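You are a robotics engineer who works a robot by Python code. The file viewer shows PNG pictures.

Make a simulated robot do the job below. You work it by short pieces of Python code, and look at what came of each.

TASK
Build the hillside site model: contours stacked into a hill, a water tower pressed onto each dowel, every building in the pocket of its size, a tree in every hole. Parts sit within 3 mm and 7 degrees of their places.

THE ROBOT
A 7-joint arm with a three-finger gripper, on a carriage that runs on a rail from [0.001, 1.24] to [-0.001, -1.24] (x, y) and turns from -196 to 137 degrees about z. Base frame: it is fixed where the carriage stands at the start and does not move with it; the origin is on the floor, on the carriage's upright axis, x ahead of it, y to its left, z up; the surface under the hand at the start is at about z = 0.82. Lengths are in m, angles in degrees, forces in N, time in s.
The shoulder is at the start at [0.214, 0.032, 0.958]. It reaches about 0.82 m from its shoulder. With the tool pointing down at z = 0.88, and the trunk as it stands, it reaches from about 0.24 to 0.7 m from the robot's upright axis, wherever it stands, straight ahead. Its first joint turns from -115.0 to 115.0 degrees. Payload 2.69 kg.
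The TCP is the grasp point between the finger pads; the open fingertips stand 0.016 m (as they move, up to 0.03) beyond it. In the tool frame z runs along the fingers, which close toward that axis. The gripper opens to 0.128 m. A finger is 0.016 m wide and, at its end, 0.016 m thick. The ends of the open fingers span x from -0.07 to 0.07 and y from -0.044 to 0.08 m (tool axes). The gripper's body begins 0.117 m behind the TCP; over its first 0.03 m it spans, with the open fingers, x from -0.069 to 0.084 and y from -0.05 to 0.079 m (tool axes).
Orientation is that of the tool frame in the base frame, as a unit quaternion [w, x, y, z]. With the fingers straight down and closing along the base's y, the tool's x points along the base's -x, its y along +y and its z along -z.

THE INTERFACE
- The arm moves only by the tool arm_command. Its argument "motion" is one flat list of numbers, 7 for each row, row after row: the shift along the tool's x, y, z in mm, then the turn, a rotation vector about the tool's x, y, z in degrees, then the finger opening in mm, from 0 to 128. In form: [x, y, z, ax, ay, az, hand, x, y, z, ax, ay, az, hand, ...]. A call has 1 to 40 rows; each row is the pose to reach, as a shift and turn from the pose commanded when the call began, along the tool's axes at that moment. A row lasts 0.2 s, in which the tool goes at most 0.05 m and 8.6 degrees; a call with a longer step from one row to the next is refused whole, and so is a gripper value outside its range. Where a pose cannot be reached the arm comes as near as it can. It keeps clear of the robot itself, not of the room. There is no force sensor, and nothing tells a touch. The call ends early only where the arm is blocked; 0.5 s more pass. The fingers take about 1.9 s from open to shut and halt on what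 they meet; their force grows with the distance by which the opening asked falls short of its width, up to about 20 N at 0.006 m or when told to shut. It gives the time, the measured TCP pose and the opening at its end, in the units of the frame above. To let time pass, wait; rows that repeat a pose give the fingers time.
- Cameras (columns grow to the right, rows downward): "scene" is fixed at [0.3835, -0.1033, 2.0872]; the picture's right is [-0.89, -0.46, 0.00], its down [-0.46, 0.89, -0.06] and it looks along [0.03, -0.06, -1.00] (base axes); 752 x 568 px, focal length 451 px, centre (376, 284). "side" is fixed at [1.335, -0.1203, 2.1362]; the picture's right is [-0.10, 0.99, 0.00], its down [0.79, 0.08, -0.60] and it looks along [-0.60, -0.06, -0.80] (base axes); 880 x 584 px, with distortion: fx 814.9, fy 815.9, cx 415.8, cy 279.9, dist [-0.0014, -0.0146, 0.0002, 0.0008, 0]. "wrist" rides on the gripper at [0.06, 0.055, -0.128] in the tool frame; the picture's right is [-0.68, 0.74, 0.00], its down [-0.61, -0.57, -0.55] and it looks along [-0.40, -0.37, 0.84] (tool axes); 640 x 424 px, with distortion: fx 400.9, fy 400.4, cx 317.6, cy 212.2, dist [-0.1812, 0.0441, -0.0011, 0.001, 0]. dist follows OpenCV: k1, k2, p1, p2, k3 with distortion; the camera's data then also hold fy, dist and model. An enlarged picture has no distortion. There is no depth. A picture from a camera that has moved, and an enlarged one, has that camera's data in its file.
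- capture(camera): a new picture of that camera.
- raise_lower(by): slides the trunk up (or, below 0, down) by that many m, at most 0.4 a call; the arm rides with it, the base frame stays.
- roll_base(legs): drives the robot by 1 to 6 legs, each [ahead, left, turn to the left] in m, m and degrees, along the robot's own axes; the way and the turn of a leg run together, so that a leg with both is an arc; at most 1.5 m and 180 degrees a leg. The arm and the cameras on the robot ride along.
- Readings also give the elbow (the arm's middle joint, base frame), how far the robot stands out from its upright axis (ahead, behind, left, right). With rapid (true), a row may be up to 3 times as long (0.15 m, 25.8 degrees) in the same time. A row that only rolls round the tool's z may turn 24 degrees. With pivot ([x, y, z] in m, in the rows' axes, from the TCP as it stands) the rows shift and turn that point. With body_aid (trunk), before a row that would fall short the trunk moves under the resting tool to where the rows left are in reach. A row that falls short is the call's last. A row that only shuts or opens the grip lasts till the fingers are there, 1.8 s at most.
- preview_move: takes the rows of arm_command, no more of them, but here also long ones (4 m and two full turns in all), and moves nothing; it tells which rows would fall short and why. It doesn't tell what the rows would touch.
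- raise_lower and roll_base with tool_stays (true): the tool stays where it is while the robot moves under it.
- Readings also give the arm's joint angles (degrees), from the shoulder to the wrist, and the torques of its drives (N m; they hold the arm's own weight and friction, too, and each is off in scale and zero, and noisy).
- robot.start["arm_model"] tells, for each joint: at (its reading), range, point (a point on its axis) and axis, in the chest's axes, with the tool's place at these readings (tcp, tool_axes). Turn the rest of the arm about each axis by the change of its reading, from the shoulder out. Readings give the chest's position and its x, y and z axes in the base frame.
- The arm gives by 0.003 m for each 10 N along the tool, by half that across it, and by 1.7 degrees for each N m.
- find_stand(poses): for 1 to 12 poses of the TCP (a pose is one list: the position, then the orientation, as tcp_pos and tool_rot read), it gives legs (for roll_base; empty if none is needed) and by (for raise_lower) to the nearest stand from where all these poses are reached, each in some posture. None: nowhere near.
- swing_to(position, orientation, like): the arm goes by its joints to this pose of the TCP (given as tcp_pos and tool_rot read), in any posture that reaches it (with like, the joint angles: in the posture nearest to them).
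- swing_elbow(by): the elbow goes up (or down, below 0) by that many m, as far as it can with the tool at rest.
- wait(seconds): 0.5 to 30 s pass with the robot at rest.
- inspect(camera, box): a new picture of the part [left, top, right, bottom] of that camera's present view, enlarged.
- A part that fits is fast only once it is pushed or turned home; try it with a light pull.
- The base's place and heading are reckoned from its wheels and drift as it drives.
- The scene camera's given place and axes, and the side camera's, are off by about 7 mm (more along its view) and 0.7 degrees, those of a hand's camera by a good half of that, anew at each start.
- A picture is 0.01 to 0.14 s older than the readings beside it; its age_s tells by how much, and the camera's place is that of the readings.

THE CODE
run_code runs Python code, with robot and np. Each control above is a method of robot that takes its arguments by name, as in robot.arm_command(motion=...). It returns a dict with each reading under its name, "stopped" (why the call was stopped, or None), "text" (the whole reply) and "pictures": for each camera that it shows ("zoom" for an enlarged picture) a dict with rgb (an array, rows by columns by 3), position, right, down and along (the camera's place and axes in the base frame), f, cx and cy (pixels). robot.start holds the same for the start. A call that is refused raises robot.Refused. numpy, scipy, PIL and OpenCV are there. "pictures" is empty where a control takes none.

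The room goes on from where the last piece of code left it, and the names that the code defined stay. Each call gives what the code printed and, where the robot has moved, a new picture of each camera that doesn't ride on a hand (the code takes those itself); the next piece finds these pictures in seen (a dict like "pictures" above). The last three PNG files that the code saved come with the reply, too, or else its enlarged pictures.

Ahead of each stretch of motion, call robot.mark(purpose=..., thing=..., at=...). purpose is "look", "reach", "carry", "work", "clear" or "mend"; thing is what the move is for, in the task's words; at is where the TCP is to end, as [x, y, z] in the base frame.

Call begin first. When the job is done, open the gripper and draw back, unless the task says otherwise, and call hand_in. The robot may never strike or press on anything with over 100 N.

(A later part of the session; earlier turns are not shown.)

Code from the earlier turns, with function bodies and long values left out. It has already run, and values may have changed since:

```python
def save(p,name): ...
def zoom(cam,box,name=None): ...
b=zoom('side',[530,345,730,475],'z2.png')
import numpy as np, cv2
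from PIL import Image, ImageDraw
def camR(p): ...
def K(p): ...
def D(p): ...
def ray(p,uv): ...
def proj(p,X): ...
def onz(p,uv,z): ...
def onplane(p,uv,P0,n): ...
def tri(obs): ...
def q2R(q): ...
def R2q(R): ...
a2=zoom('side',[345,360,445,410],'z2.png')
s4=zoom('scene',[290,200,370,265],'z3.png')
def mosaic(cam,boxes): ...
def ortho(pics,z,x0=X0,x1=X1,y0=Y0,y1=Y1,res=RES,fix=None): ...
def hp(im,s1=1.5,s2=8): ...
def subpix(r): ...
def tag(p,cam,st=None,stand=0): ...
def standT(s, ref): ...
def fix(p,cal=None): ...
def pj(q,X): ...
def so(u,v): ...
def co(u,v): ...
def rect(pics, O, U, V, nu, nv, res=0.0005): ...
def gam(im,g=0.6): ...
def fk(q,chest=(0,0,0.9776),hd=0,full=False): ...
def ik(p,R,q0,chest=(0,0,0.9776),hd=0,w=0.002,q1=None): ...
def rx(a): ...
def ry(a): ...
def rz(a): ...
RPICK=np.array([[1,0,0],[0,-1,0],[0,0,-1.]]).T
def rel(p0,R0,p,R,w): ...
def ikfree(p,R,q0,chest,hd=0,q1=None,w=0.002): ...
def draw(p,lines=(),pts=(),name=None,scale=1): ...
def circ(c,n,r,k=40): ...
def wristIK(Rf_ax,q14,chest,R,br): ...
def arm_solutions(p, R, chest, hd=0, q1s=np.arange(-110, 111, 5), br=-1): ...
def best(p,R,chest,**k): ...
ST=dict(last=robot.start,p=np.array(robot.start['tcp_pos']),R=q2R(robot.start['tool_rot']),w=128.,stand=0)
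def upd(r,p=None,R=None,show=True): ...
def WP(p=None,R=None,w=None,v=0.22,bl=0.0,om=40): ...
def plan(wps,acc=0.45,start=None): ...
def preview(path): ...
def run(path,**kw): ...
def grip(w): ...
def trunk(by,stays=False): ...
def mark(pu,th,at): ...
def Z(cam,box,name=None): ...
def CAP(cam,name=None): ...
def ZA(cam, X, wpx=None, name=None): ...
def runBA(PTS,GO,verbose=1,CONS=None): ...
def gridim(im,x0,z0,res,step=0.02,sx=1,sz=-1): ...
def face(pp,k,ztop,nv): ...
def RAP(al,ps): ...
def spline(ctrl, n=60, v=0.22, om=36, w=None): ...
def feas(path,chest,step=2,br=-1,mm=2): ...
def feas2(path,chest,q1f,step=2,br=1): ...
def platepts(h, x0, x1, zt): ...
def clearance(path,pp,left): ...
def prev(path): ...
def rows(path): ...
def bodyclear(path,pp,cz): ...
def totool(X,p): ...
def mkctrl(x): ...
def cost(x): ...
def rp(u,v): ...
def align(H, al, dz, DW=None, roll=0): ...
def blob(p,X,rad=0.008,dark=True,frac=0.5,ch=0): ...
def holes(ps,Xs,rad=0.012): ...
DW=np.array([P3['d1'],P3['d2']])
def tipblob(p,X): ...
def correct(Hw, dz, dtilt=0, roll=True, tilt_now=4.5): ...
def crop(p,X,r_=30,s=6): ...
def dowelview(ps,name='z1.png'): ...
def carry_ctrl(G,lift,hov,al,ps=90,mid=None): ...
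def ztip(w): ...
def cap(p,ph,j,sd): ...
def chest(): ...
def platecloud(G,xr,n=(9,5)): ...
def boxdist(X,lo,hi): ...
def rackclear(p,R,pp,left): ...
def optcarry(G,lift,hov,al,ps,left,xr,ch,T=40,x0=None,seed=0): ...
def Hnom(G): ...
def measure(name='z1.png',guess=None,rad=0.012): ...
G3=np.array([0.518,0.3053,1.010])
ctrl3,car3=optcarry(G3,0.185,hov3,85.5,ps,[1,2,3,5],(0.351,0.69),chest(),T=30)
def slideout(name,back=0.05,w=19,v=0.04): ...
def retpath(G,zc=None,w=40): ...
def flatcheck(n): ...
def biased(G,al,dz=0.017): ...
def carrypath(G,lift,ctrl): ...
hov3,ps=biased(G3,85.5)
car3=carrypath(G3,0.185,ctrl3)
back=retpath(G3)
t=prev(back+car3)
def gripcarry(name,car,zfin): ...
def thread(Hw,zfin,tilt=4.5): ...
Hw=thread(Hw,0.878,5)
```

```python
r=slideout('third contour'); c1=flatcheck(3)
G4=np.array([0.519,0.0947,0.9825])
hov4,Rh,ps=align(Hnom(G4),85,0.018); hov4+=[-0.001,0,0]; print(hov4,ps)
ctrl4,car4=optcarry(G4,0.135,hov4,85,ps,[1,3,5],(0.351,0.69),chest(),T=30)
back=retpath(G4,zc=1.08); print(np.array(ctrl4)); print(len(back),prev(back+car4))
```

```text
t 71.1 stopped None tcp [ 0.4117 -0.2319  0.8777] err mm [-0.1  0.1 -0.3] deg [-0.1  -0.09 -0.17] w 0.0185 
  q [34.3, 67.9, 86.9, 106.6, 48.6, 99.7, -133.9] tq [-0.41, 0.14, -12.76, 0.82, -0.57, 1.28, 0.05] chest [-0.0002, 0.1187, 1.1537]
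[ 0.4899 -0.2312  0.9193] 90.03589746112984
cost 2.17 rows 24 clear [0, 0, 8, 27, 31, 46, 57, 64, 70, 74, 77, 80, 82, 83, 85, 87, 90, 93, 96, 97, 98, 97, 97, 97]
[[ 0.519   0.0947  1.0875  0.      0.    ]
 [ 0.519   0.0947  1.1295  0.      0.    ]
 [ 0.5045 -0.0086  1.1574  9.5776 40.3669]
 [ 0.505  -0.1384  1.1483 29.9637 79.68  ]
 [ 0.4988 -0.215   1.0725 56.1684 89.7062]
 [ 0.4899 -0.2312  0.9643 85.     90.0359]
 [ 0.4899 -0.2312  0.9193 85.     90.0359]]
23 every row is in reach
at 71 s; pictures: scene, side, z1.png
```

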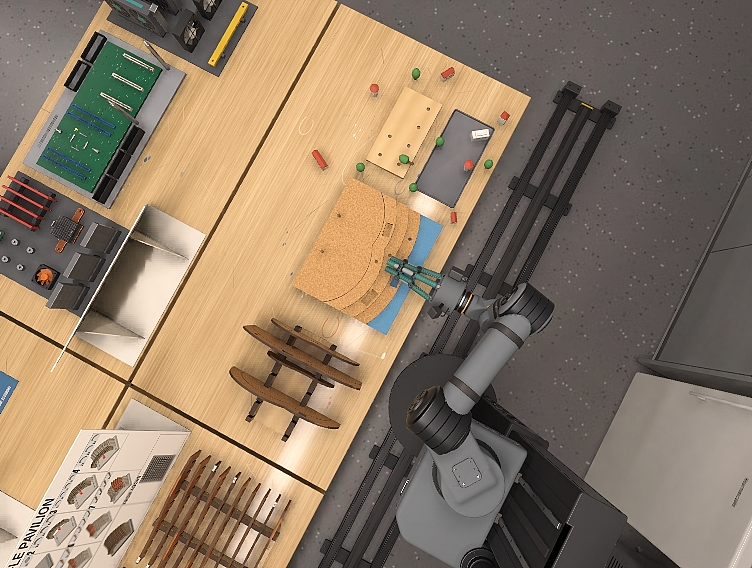

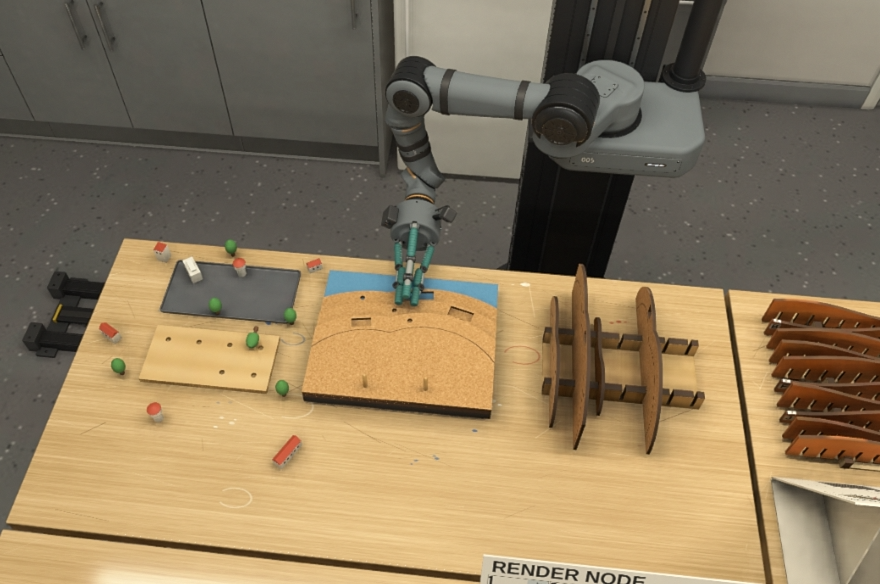

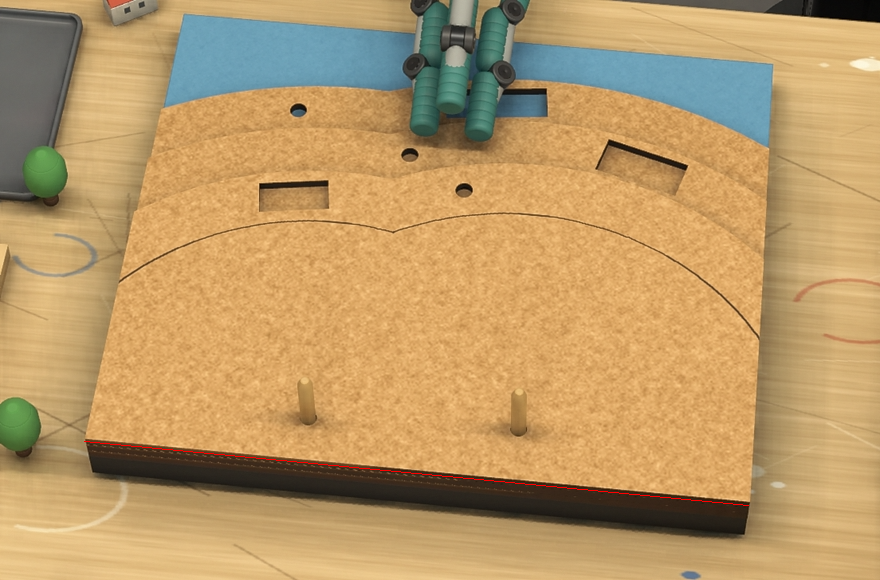

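```python
def basepose(verbose=True):
    # the base's shift and turn since the start, from its blue front corners in the side camera and the dowel tips in both cameras
    mid=DW.mean(0); ps=[ZA('side',mid),ZA('scene',mid)]
    Image.fromarray(np.vstack([np.hstack([crop(p,X,20,8) for X in DW]) for p in ps])).save('z1.png')
    return ps
ps=basepose()
def tipfind(p,X,srch=10):
    # match a bright disc on a darker ring (the dowel's flat tip)
    q=fix(p); u,v=pj(q,np.array(X))[0]; s=4; n=22
    im=Image.fromarray(np.asarray(p['rgb']).astype(np.uint8)).transform((2*n*s,2*n*s),Image.AFFINE,(1/s,0,u+0.5-n,0,1/s,v+0.5-n),Image.BICUBIC)
    g=np.array(im).astype(np.float32); g=g[...,1]+g[...,2]
    c_=pj(q,circ(X,[0,0,1],0.002,60))-[u,v]; m=5*2*s
    def disc(k):
        M=np.zeros((2*m+1,2*m+1),np.uint8); cv2.fillPoly(M,[np.round((c_*k*s+m)*16).astype(np.int32)],1,shift=4); return M.astype(np.float32)
    a_=disc(0.95); b_=disc(1.5)-disc(1.08); Kk=a_/a_.sum()-b_/b_.sum()
    r=cv2.filter2D(g,-1,Kk); c0=n*s; w=srch*s; sub=r[c0-w:c0+w,c0-w:c0+w]; i,j=np.unravel_index(sub.argmax(),sub.shape)
    return np.array([u+(j-w+0.5)/s,v+(i-w+0.5)/s])
def dowels(ps=None,update=True):
    global DW
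    ps=ps or basepose(); out=[]
    for X in DW:
        Y,e=tri([(fix(p),tipfind(p,X)) for p in ps]); out.append(Y); print('dowel',Y,e,'moved',np.round((Y-X)*1000,2))
    return np.array(out)
print(dowels([a2,s4])); DWn=dowels(ps)
```

```text
dowel [ 0.6201 -0.2869  0.8948] [0.0, 0.0] moved [-0.16 -0.05 -1.03]
dowel [ 0.6153 -0.1787  0.8948] [0.0, 0.0] moved [-0.09  0.02 -0.89]
[[ 0.6201 -0.2869  0.8948]
 [ 0.6153 -0.1787  0.8948]]
dowel [ 0.6185 -0.2865  0.8953] [0.0, 0.0] moved [-1.75  0.42 -0.51]
dowel [ 0.6137 -0.1783  0.8953] [0.0, 0.0] moved [-1.72  0.42 -0.33]
at 71 s; pictures: z1.png
```

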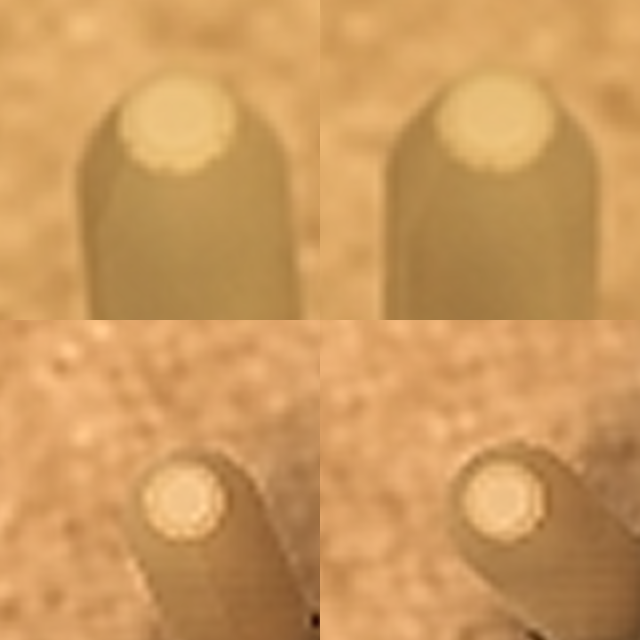

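```python
DW[:,:2]=DWn[:,:2]+[0.0001,0]
def slideout(name,back=0.05,w=20,v=0.04):
    p0=ST['p'].copy(); mark('clear',name,p0+[-back,0,0]); r=grip(w)
    return run(plan([WP(p0+[-back,0,0],w=w,v=v)]))
hov4,Rh,ps=align(Hnom(G4),85,0.018); hov4+=[-0.001,0,0]
ctrl4[-1]=[*hov4,85,ps]; ctrl4[-2]=[*(hov4+[0,0,0.045]),85,ps]; car4=carrypath(G4,0.135,ctrl4)
mark('reach','fourth contour',G4); r=run(back)
k1=CAP('wrist','z2.png')
if not r['stopped']: Hw=gripcarry('fourth contour',car4,0.884)
```

```text
t 76.3 stopped None tcp [0.5193 0.0959 0.9816] err mm [ 0.3  1.2 -0.9] deg [-0.23 -0.11 -0.11] w 0.0401 
  q [-39.2, 59.2, 27.4, 105.1, -14.9, 55.3, 145.5] tq [-0.74, 0.63, -12.76, -4.57, 0.07, -0.08, 0.06] chest [-0.0003, 0.1188, 1.1541]
t 77.2 stopped None tcp [0.5194 0.096  0.9814] err mm [ 0.4  1.3 -1.1] deg [-0.11 -0.11 -0.11] w 0.0133 
  q [-39.2, 59.2, 27.4, 105.1, -14.8, 55.3, 145.4] tq [0.37, 0.25, -12.61, -4.94, -0.06, -0.04, -0.02] chest [-0.0003, 0.1188, 1.1541]
t 82.5 stopped None tcp [ 0.4887 -0.2316  0.9189] err mm [ 0.4 -0.8 -0.4] deg [-0.12  0.16 -0.13] w 0.0133 
  q [21.8, 67.6, 77.9, 109.8, 59.5, 102.5, -129.8] tq [-0.59, 0.49, -14.31, -0.28, -0.25, 1.77, 0.01] chest [-0.0001, 0.1185, 1.1537]
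hole [ 0.618  -0.2878  0.9128] [0.0, 0.0] dia [np.float64(8.32), np.float64(8.32)]
hole [ 0.6126 -0.1796  0.9129] [0.0, 0.0] dia [np.float64(8.35), np.float64(8.33)]
offset mm [[-0.57, -1.38, 17.01], [-1.22, -1.38, 17.31]]
at 82 s; pictures: scene, side, z2.png, z1.png
```

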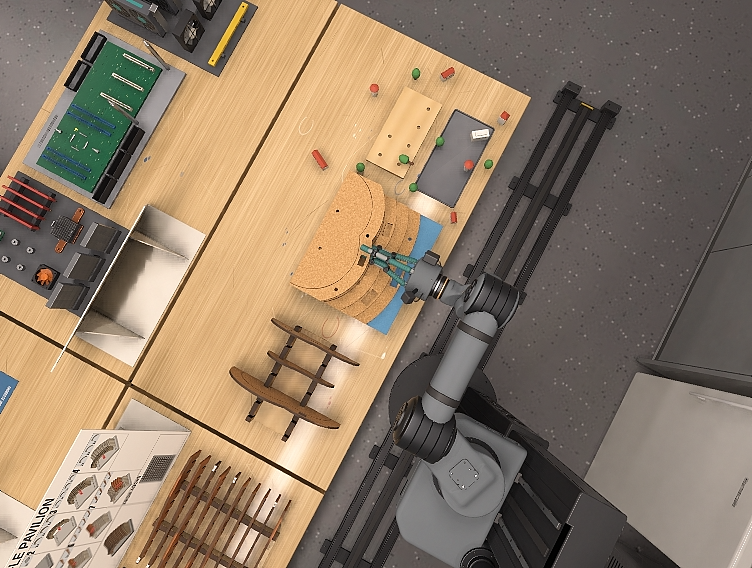

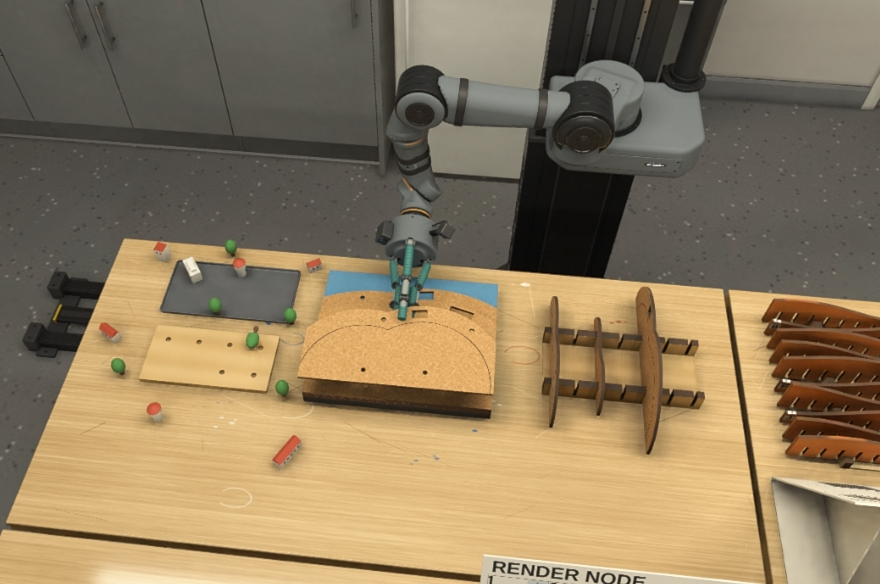

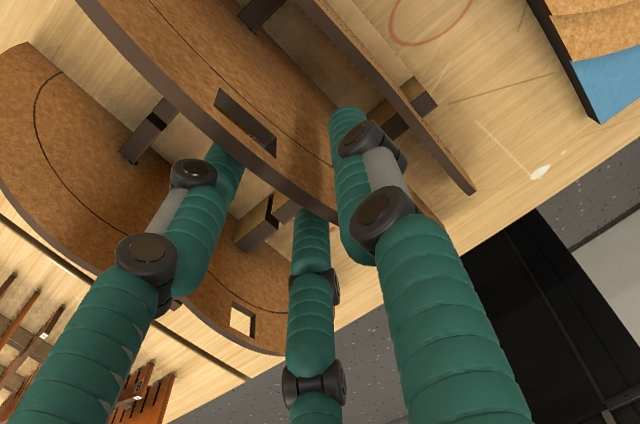

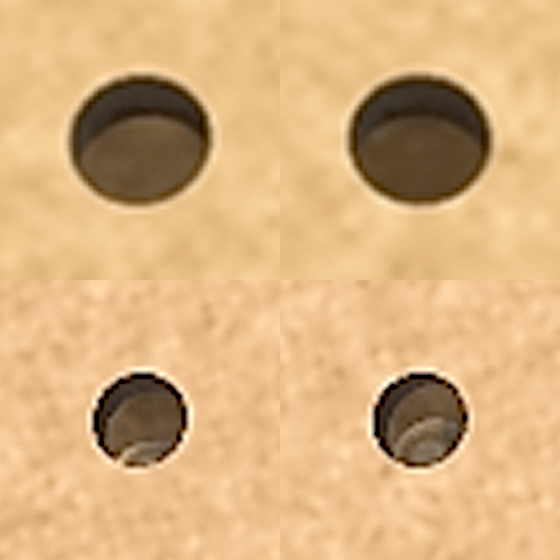

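```python
Hw=thread(Hw,0.8845,5.3)
```

```text
yaw -0.34 roll 0.19 shift [  0.9    1.38 -10.16]
t 83.4 stopped None tcp [ 0.4903 -0.2277  0.909 ] err mm [ 1.1  1.  -0.1] deg [-0.02 -0.13  0.14] w 0.0133 
  q [21.7, 67.4, 80.1, 108.4, 59.6, 103.0, -130.6] tq [-0.52, 0.31, -14.11, -0.09, -0.29, 1.6, 0.07] chest [-0.0001, 0.1187, 1.1537]
hole [ 0.6187 -0.2854  0.9036] [0.1, 0.1] dia [np.float64(8.52), np.float64(8.36)]
hole [ 0.6137 -0.1772  0.904 ] [0.1, 0.1] dia [np.float64(8.4), np.float64(8.37)]
offset mm [[0.11, 1.02, 7.78], [-0.09, 1.03, 8.34]]
yaw -0.11 roll 0 shift [-0.01 -1.02 -3.  ]
t 85.0 stopped None tcp [ 0.4888 -0.2297  0.8851] err mm [-0.4 -0.3  0.6] deg [-0.03  0.1   0.02] w 0.0133 
  q [22.4, 66.6, 84.8, 104.2, 60.1, 103.0, -131.0] tq [-0.17, 0.07, -13.21, -0.61, -0.25, 1.55, 0.07] chest [-0.0003, 0.1187, 1.1537]
at 85 s; pictures: scene, side, z1.png, z2.png
```

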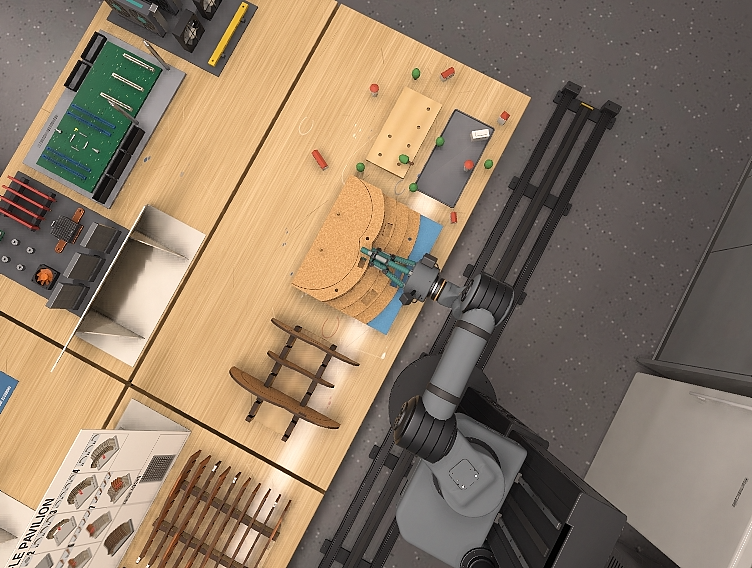

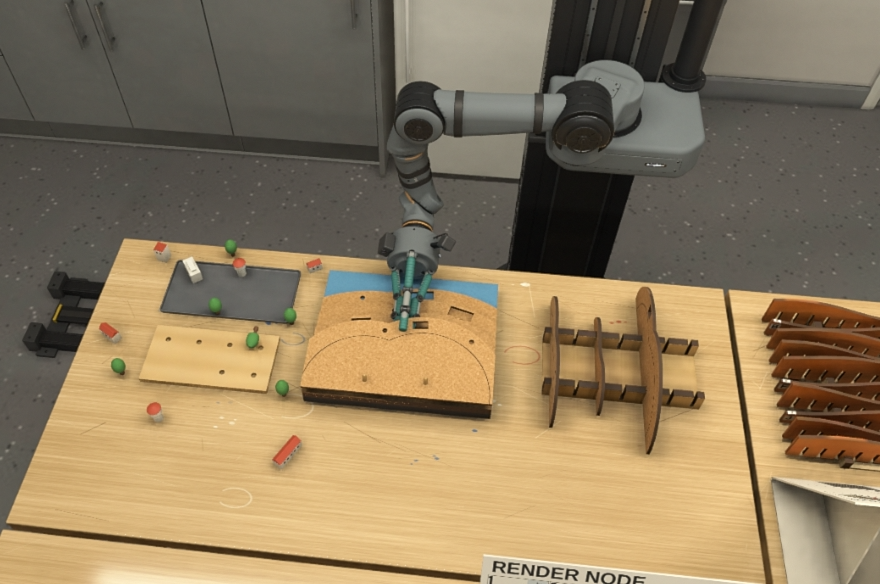

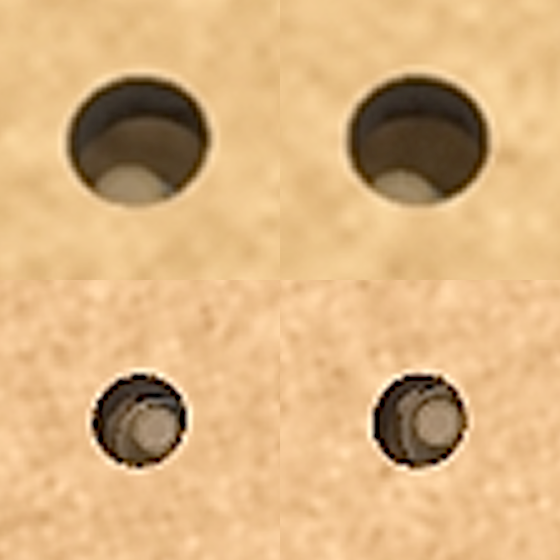

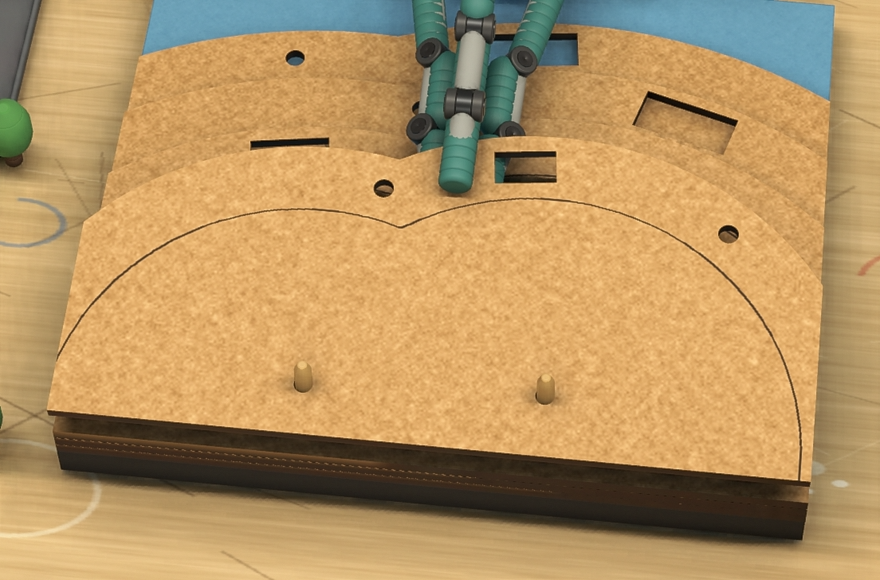

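```python
r=slideout('fourth contour',back=0.045)
DWn=dowels(); c1=flatcheck(4)
rc3=[Z('scene',[x,y,x+126,y+95]) for y in (305,360) for x in (210,250)]
Image.fromarray(np.vstack([face(rc3,5,0.97,380),face(rc3,1,0.93,280),face(rc3,3,0.90,200)])).save('z3.png')
```

```text
t 85.5 stopped None tcp [ 0.4888 -0.2298  0.8847] err mm [-0.4 -0.4  0.2] deg [-0.03 -0.02  0.02] w 0.0201 
  q [22.4, 66.6, 84.9, 104.1, 60.0, 103.0, -131.1] tq [-0.75, 0.46, -13.69, -0.05, -0.27, 1.55, -0.01] chest [-0.0003, 0.1187, 1.1537]
t 87.4 stopped None tcp [ 0.4451 -0.229   0.8851] err mm [0.9 0.4 0.6] deg [-0.03 -0.02  0.02] w 0.0201 
  q [26.4, 70.7, 84.9, 106.1, 53.1, 101.1, -132.1] tq [0.42, -0.27, -12.59, -0.17, -0.48, 1.39, 0.07] chest [-0.0004, 0.1187, 1.1537]
dowel [ 0.6179 -0.2864  0.8955] [0.0, 0.0] moved [-0.73  0.09 -0.29]
dowel [ 0.613  -0.1781  0.8954] [0.1, 0.1] moved [-0.79  0.18 -0.25]
at 87 s; pictures: scene, side, z1.png, z3.png
```

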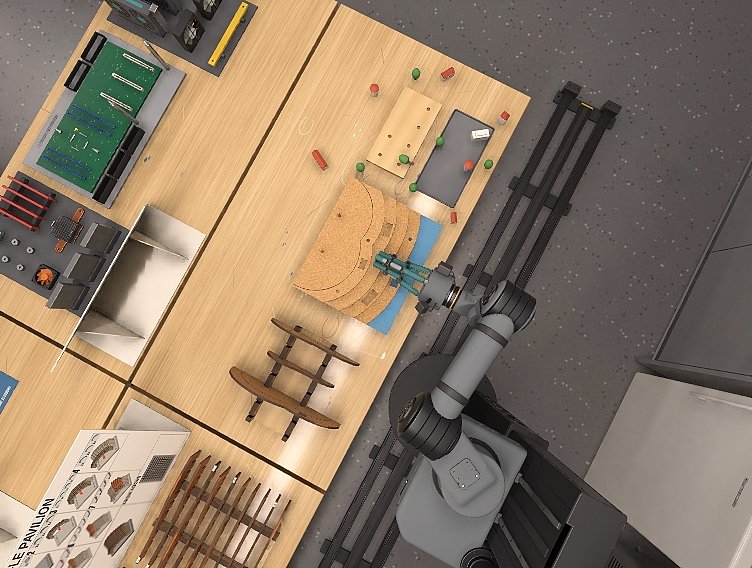

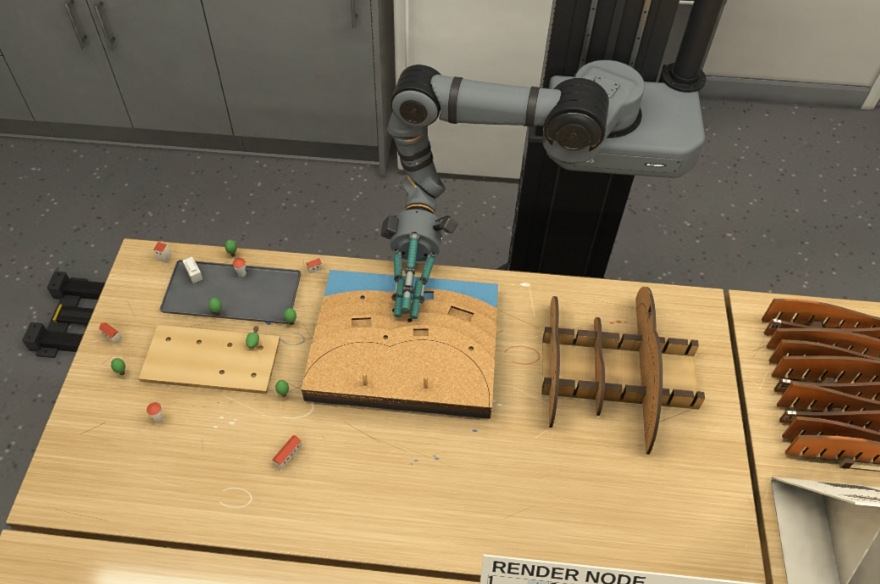

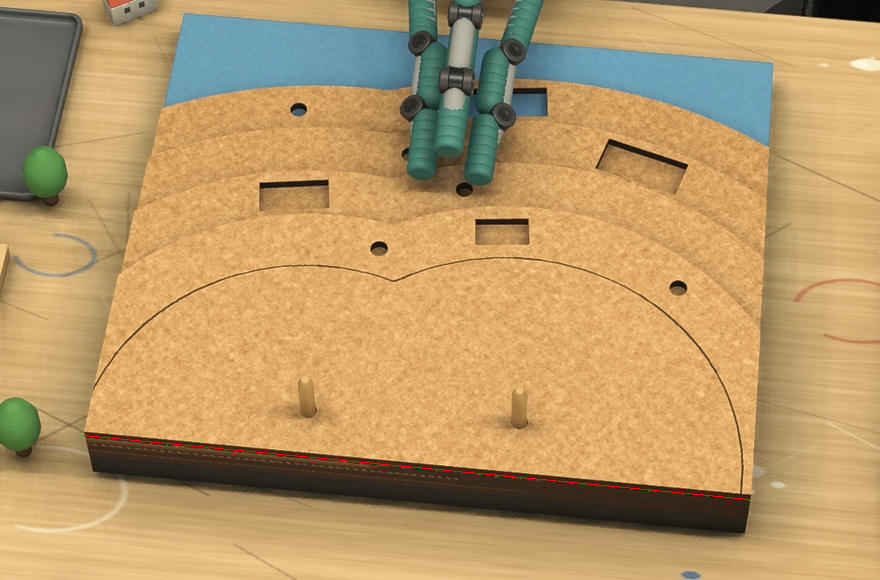

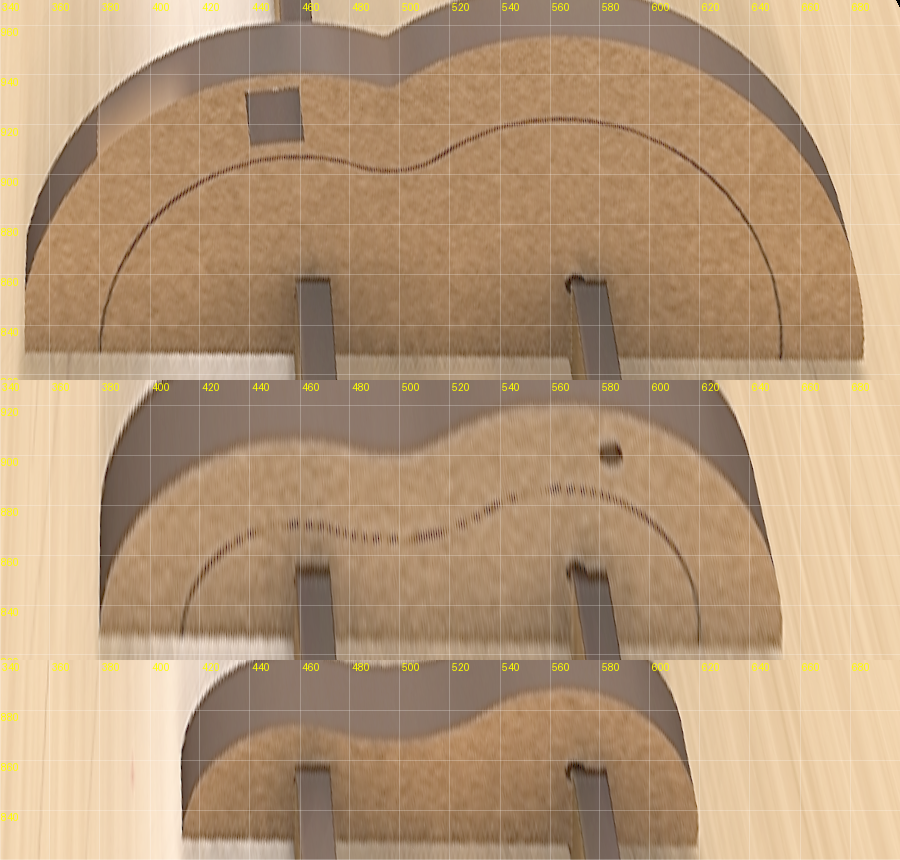

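```python
DW[:,:2]=DWn[:,:2]+[0.0001,0]
G5=np.array([0.523,0.2205,0.950])
hov5,Rh,ps=align(Hnom(G5),84.7,0.018); print(hov5,ps)
ctrl5,car5=optcarry(G5,0.115,hov5,84.7,ps,[1,3],(0.351,0.687),chest(),T=30)
back=retpath(G5,zc=1.04); print(np.array(ctrl5)); print(len(back),prev(back+car5))
for G in (G5,[0.52,0.053,0.915],[0.52,0.137,0.885]):
    for cz in (1.154,1.05,0.98):
        print(G,cz,[(int(q[0]),int(q[5]),int(q[6])) for m,q in arm_solutions(np.array(G),RPICK,(0,0.119,cz),br=1,q1s=[-70,-50,-30,-10])])
```

```text
[ 0.521  -0.2267  0.917 ] 90.05305866746275
cost 2.37 rows 24 clear [0, 0, 8, 39, 67, 70, 52, 60, 69, 76, 83, 88, 91, 92, 88, 84, 83, 85, 88, 92, 95, 98, 100, 100]
[[ 0.523   0.2205  1.035   0.      0.    ]
 [ 0.523   0.2205  1.077   0.      0.    ]
 [ 0.5201  0.0667  1.123   6.9381 38.2911]
 [ 0.512  -0.1034  1.1428 22.1477 78.6369]
 [ 0.5194 -0.2049  1.0633 47.1165 93.2648]
 [ 0.521  -0.2267  0.962  84.7    90.0531]
 [ 0.521  -0.2267  0.917  84.7    90.0531]]
23 every row is in reach
[0.523  0.2205 0.95  ] 1.154 [(-70, 58, 157), (-50, 48, 164), (-30, 42, 172), (-10, 41, -177)]
[0.523  0.2205 0.95  ] 1.05 [(-70, 83, 149), (-50, 74, 156), (-30, 69, 164), (-10, 68, 174)]
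[0.523  0.2205 0.95  ] 0.98 [(-70, 104, 140), (-50, 94, 148), (-30, 90, 157), (-10, 89, 167)]
[0.52, 0.053, 0.915] 1.154 [(-70, 63, 134), (-50, 49, 139), (-30, 39, 145), (-10, 33, 154)]
[0.52, 0.053, 0.915] 1.05 [(-70, 86, 127), (-50, 72, 132), (-30, 64, 138), (-10, 59, 147)]
[0.52, 0.053, 0.915] 0.98 [(-70, 109, 117), (-50, 91, 125), (-30, 83, 132), (-10, 78, 140)]
[0.52, 0.137, 0.885] 1.154 [(-70, 49, 149), (-50, 37, 154), (-30, 28, 162), (-10, 23, 172)]
[0.52, 0.137, 0.885] 1.05 [(-70, 70, 142), (-50, 59, 148), (-30, 52, 155), (-10, 49, 165)]
[0.52, 0.137, 0.885] 0.98 [(-70, 87, 136), (-50, 77, 142), (-30, 71, 149), (-10, 69, 159)]
at 87 s; pictures: scene, side
```

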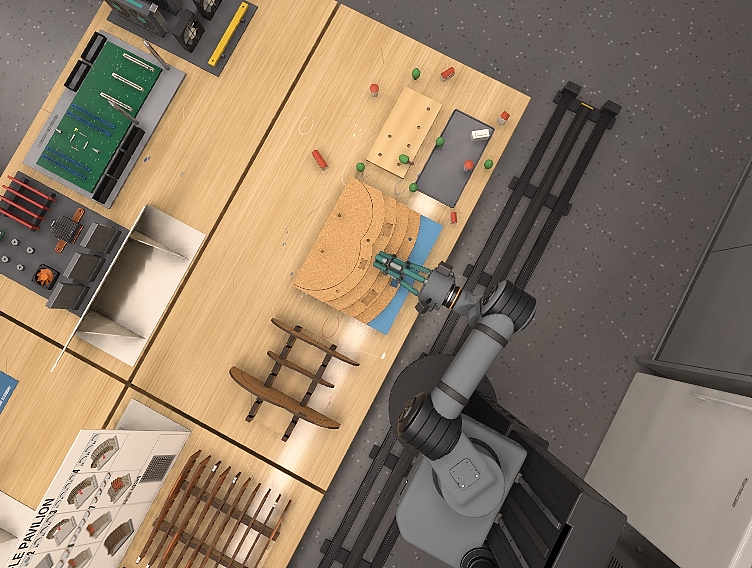

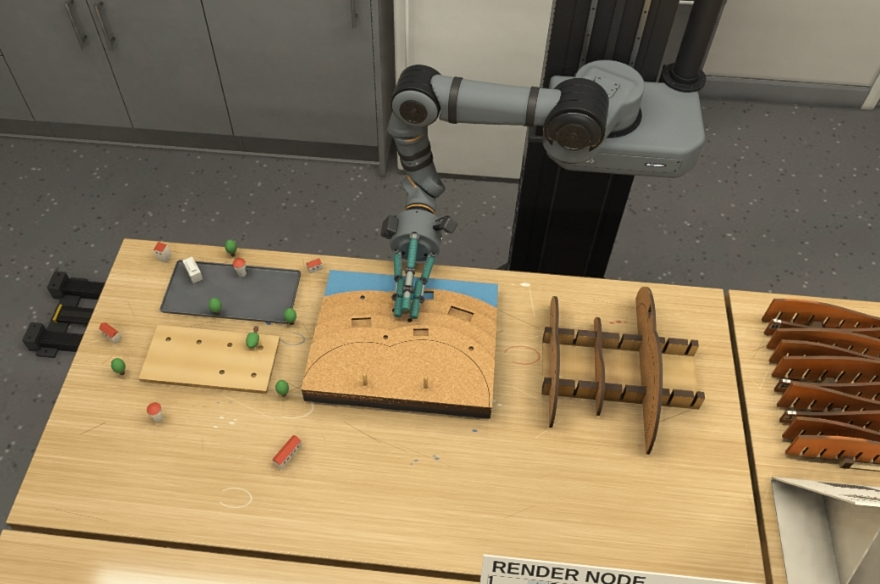

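```python
mark('reach','fifth contour',G5); r=run(back)
k1=CAP('wrist','z2.png')
if not r['stopped']: Hw=gripcarry('fifth contour',car5,0.89)
```

```text
t 93.0 stopped None tcp [0.5231 0.2214 0.9508] err mm [0.1 0.9 0.8] deg [0.   0.11 0.11] w 0.0399 
  q [-52.5, 56.1, 32.4, 104.7, -13.1, 49.9, 163.1] tq [-0.67, 0.46, -13.16, -4.24, 0.03, -0.05, 0.06] chest [-0.0009, 0.1195, 1.153]
t 94.0 stopped None tcp [0.523  0.2214 0.9507] err mm [0.  0.9 0.7] deg [0.   0.11 0.  ] w 0.0131 
  q [-52.5, 56.1, 32.5, 104.7, -13.1, 49.9, 163.2] tq [-0.15, 0.26, -13.15, -4.62, -0.07, -0.05, 0.0] chest [-0.001, 0.1195, 1.153]
t 99.1 stopped None tcp [ 0.5208 -0.2275  0.9167] err mm [-0.2 -0.8 -0.3] deg [-0.23  0.09 -0.04] w 0.0131 
  q [13.2, 71.4, 78.3, 104.6, 63.8, 102.5, -125.0] tq [-0.71, -0.09, -14.46, -0.86, -0.04, 1.68, 0.05] chest [-0.0002, 0.1193, 1.1537]
hole [ 0.6224 -0.2857  0.9137] [0.2, 0.2] dia [np.float64(8.4), np.float64(8.32)]
hole [ 0.6163 -0.1775  0.9137] [0.2, 0.2] dia [np.float64(8.35), np.float64(8.35)]
offset mm [[4.38, 0.7, 17.87], [3.2, 0.56, 18.07]]
at 99 s; pictures: scene, side, z2.png, z1.png
```

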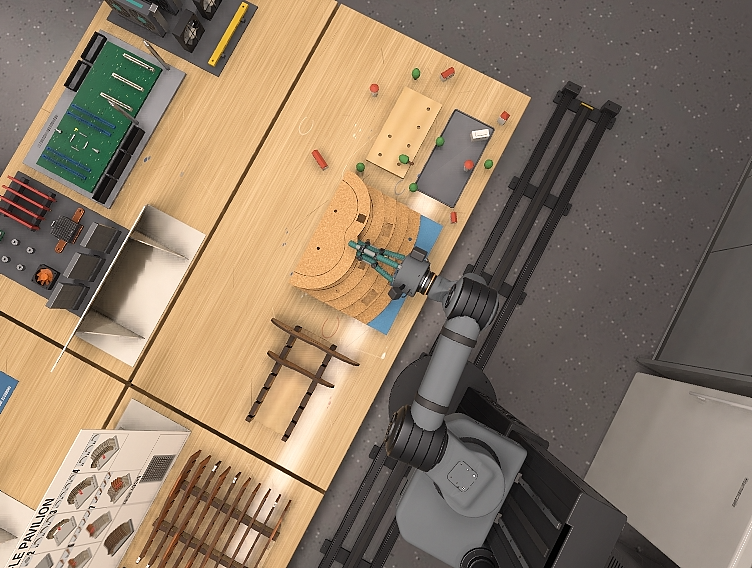

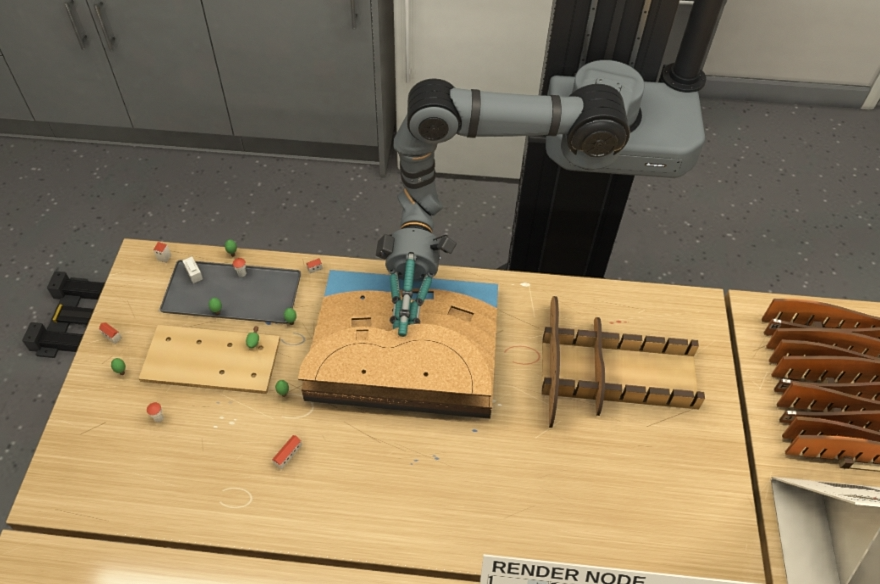

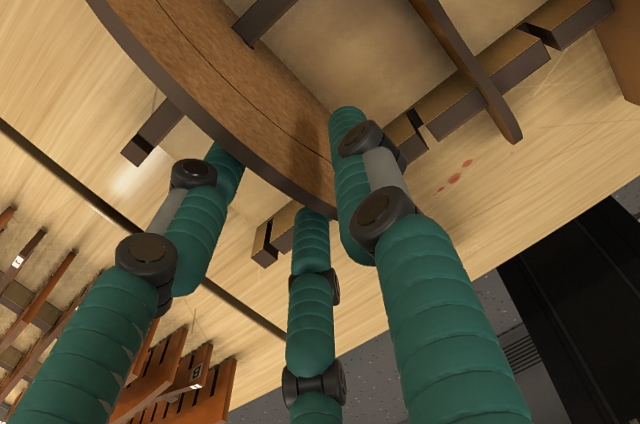

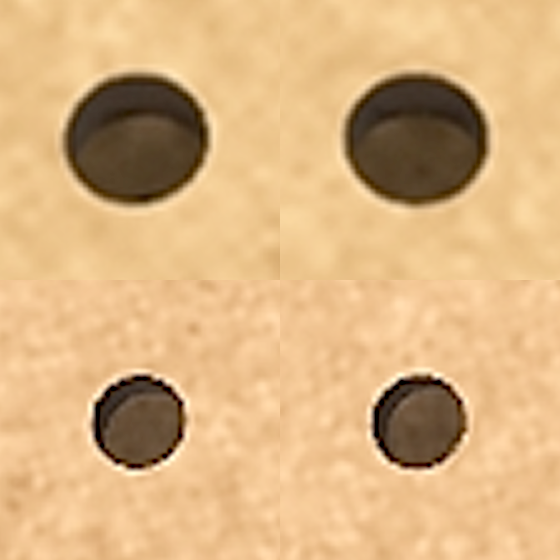

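```python
Hw=thread(Hw,0.890,5.5)
```

```text
yaw -0.63 roll 0.28 shift [ -3.79  -0.63 -10.97]
t 100.0 stopped None tcp [ 0.5178 -0.2253  0.9059] err mm [ 0.5  0.9 -0.1] deg [-0.31  0.2   0.  ] w 0.0131 
  q [13.4, 71.7, 80.4, 103.6, 63.8, 102.5, -126.0] tq [0.06, -0.18, -14.83, -0.89, -0.12, 1.65, 0.03] chest [-0.0002, 0.1195, 1.1536]
hole [ 0.6191 -0.2858  0.9031] [0.0, 0.0] dia [np.float64(8.52), np.float64(8.36)]
hole [ 0.614  -0.1775  0.9035] [0.1, 0.1] dia [np.float64(8.38), np.float64(8.34)]
offset mm [[1.13, 0.6, 7.33], [0.87, 0.54, 7.88]]
yaw -0.13 roll 0 shift [-1.   -0.57 -3.  ]
t 101.3 stopped None tcp [ 0.5175 -0.2261  0.89  ] err mm [1.2 0.5 0. ] deg [ 0.09 -0.43  0.17] w 0.0131 
  q [14.3, 70.9, 84.1, 100.4, 63.3, 103.3, -126.5] tq [1.21, 0.45, -14.59, -1.25, 0.0, 1.41, 0.04] chest [-0.0, 0.1195, 1.1536]
at 101 s; pictures: scene, side, z1.png, z2.png
```

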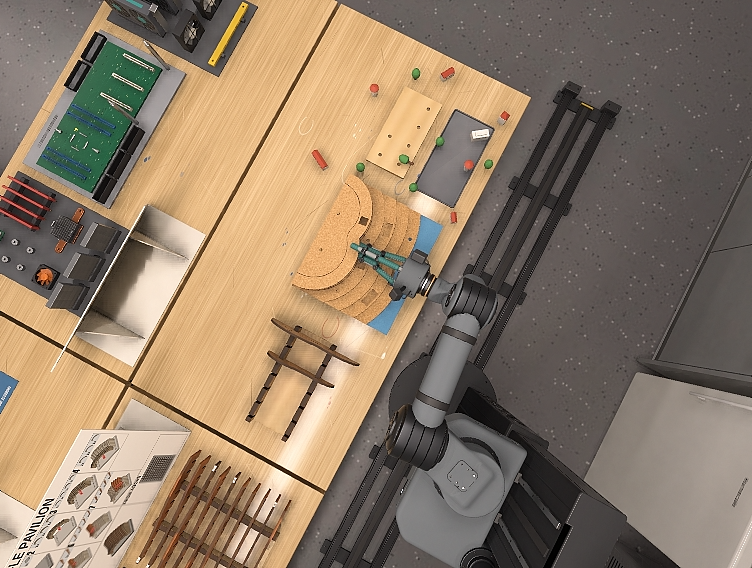

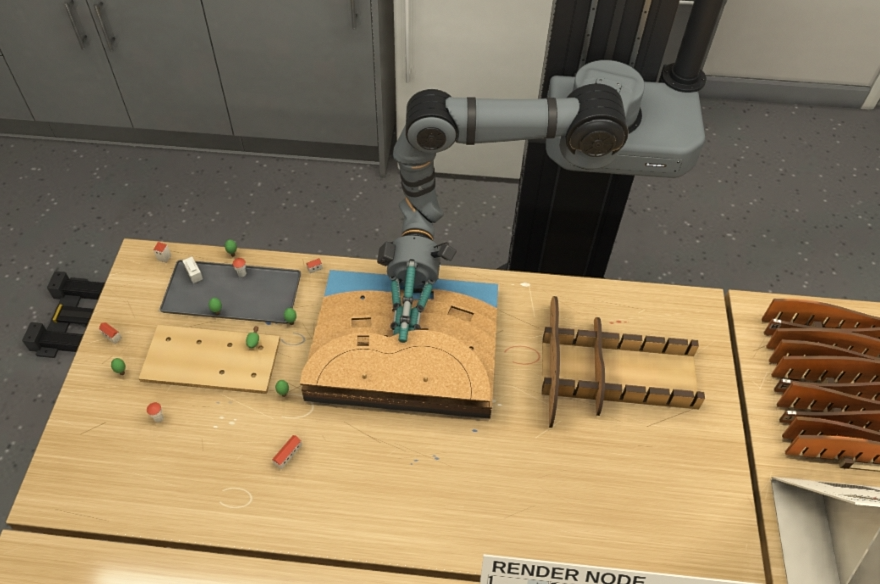

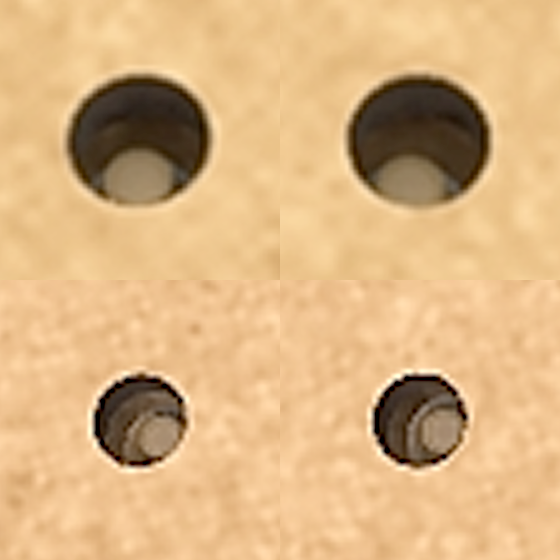

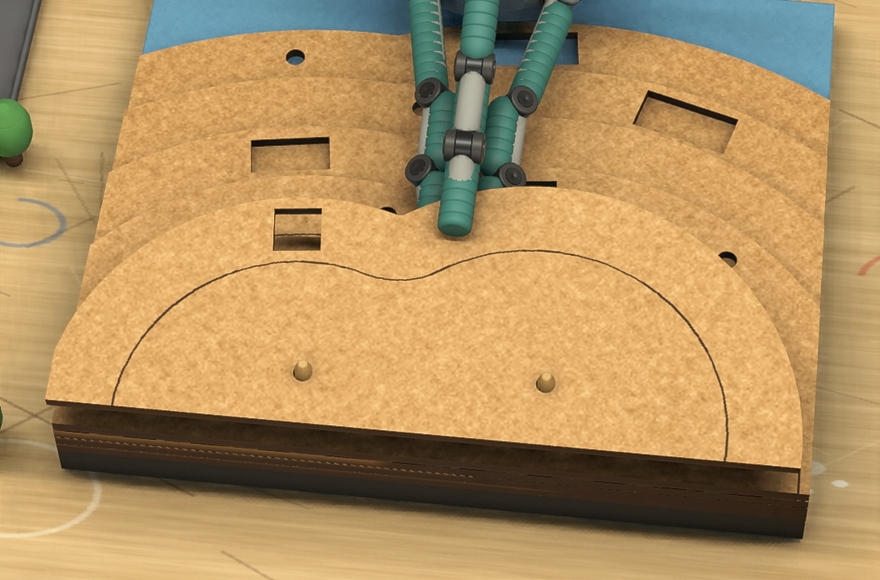

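```python
r=slideout('fifth contour',back=0.038)
DWn=dowels(); c1=flatcheck(5)
```

```text
t 102.2 stopped None tcp [ 0.5155 -0.2263  0.8887] err mm [-0.8  0.3 -1.3] deg [-0.19 -0.14  0.13] w 0.0201 
  q [14.1, 71.2, 83.7, 100.9, 63.6, 102.9, -126.6] tq [0.24, -0.34, -13.86, -1.18, -0.23, 1.55, 0.07] chest [-0.0003, 0.1195, 1.1536]
t 103.8 stopped None tcp [ 0.4785 -0.2257  0.8899] err mm [ 0.2  0.9 -0.1] deg [-0.19 -0.14  0.13] w 0.0201 
  q [16.9, 75.2, 83.6, 103.0, 57.4, 102.1, -128.3] tq [0.21, 0.0, -13.77, -0.55, -0.33, 1.38, 0.07] chest [-0.0004, 0.1195, 1.1536]
dowel [ 0.6179 -0.2863  0.8953] [0.0, 0.0] moved [-0.04  0.03 -0.44]
dowel [ 0.613  -0.1781  0.8954] [0.0, 0.0] moved [-0.12 -0.05 -0.29]
at 104 s; pictures: scene, side, z1.png
```

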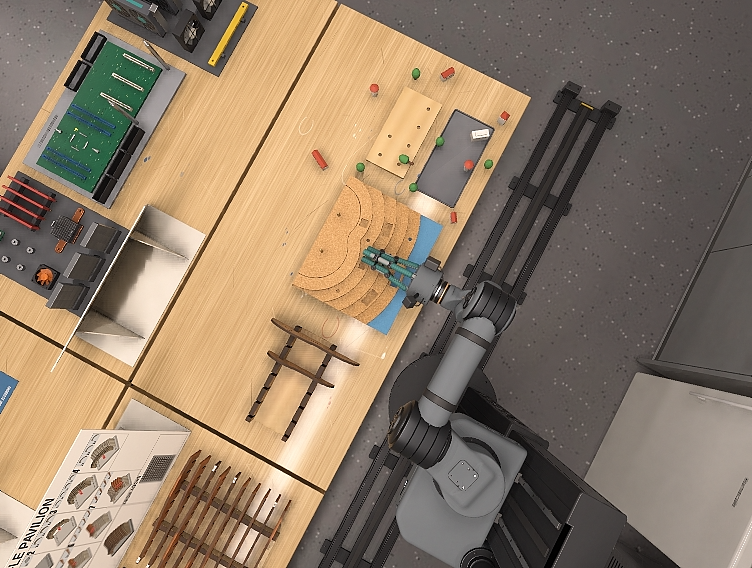

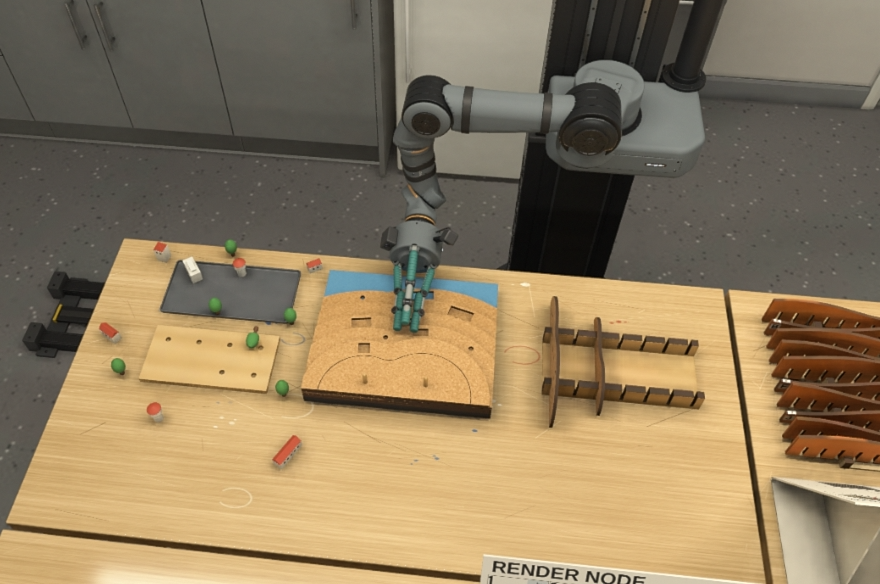

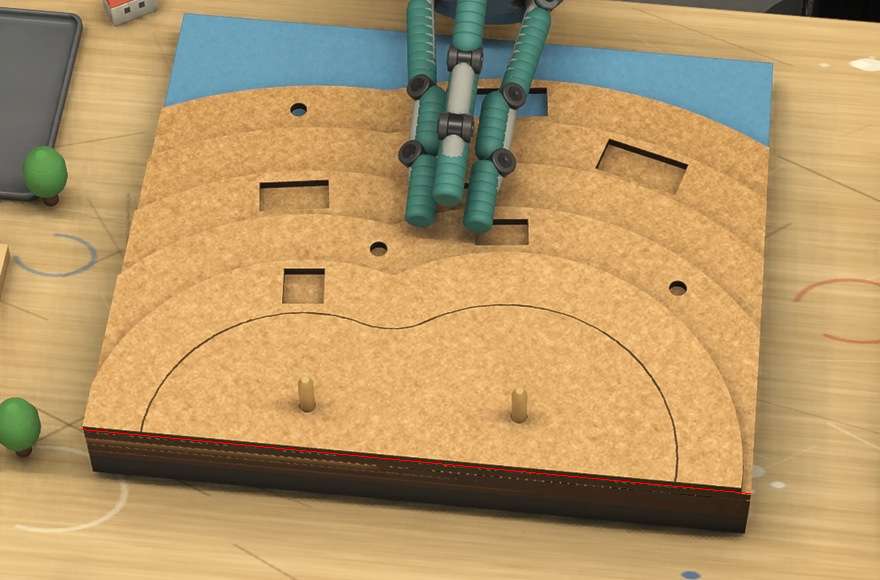

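```python
DW[:,:2]=DWn[:,:2]+[0.0001,0]
for k,uvs in ((1,[(85,367),(98,367)]),(3,[(292,314),(306,314)])): print(k,[onz(fix(b),uv,0.828) for uv in uvs])
G6=np.array([0.526,0.0525,0.916])
hov6,Rh,ps=align(Hnom(G6),84,0.018); hov6+=[-0.001,0,0]; print(hov6,ps)
ctrl6,car6=optcarry(G6,0.085,hov6,84,ps,[3],(0.38,0.653),chest(),T=40)
def retfrom(ctrl,G,w=40,zup=0.05):
    # the carry's way, backwards, from where the hand is
    b_=ST['p'].copy(); R0=ST['R']; al0=np.degrees(np.arccos(-R0[2,2])); ps0=np.degrees(np.arctan2(R0[1,2],R0[0,2]))+90
    C=[[*b_,al0,ps0],[*(b_+[-0.003,0,0.07]),al0-4,ps0]]+[list(c_) for c_ in ctrl[-3:1:-1]]+[[G[0],G[1],ctrl[1][2]+0.01,0,0],[G[0],G[1],G[2]+zup,0,0]]
    sp=spline(C,om=41)
    for i,k in enumerate(sp): k['w']=w if i>=8 else None
    return plan(sp+[WP(G,v=0.07)])
back=retfrom(ctrl6,G6); print(np.array(ctrl6)); print(len(back),prev(back+car6)); feas2(car6,chest(),lambda s:-40+60*s)
```

```text
1 [array([0.6517, 0.0474, 0.828 ]), array([0.6512, 0.0526, 0.828 ])]
3 [array([0.6189, 0.1313, 0.828 ]), array([0.6183, 0.137 , 0.828 ])]
[ 0.5539 -0.2237  0.9146] 90.09825964437576
cost 2.23 rows 23 clear [0, 0, 8, 39, 69, 88, 103, 116, 127, 136, 145, 155, 164, 172, 178, 180, 180, 178, 174, 168, 153, 141, 137]
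[[ 0.526   0.0525  0.971   0.      0.    ]
 [ 0.526   0.0525  1.013   0.      0.    ]
 [ 0.5096 -0.0486  1.0725  8.5636 36.2745]
 [ 0.5061 -0.1714  1.1004 20.5188 78.6975]
 [ 0.5344 -0.2322  1.0539 50.5436 91.5243]
 [ 0.5539 -0.2237  0.9596 84.     90.0983]
 [ 0.5539 -0.2237  0.9146 84.     90.0983]]
25 every row is in reach
0 [0.526 0.052 0.925] wrist [0.53 0.05 1.2 ] q1 -90.0 105.0 m 30 [-40.  66.  38. 101. -12.  48. 142.]
2 [0.526 0.052 0.958] wrist [0.53 0.05 1.24] q1 -90.0 105.0 m 31 [-35.  60.  32. 103. -14.  52. 141.]
4 [0.522 0.028 1.019] wrist [0.52 0.04 1.3 ] q1 -80.0 100.0 m 42 [-30.  56.  24. 100. -19.  64. 129.]
6 [ 0.516 -0.017  1.05 ] wrist [0.5  0.01 1.33] q1 -80.0 105.0 m 38 [-25.  55.  20. 100. -22.  65. 110.]
8 [ 0.511 -0.062  1.069] wrist [ 0.48 -0.02  1.35] q1 -75.0 105.0 m 34 [-20.  56.  16. 101. -20.  62.  88.]
10 [ 0.509 -0.107  1.083] wrist [ 0.45 -0.07  1.35] q1 -70.0 105.0 m 32 [-15.  59.  14. 102. -12.  58.  63.]
12 [ 0.51  -0.152  1.088] wrist [ 0.41 -0.12  1.35] q1 -65.0 105.0 m 31 [ -5.  57.  13. 105.   3.  52.  33.]
14 [ 0.518 -0.192  1.078] wrist [ 0.37 -0.17  1.31] q1 -65.0 105.0 m 35 [  0.  63.  17. 108.  29.  50.  -7.]
16 [ 0.531 -0.216  1.05 ] wrist [ 0.32 -0.21  1.24] q1 -65.0 105.0 m 32 [  5.  67.  26. 115.  59.  55. -51.]
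18 [ 0.542 -0.224  1.01 ] wrist [ 0.29 -0.22  1.13] q1 -60.0 105.0 m 27 [ 10.  67.  43. 120.  74.  73. -91.]
20 [ 0.552 -0.224  0.95 ] wrist [ 0.28 -0.23  0.99] q1 -55.0 105.0 m 34 [  15.   63.   68.  113.   72.   97. -121.]
22 [ 0.554 -0.224  0.915] wrist [ 0.28 -0.22  0.94] q1 -50.0 105.0 m 39 [  20.   57.   78.  108.   71.  103. -128.]
at 104 s; pictures: scene, side
```

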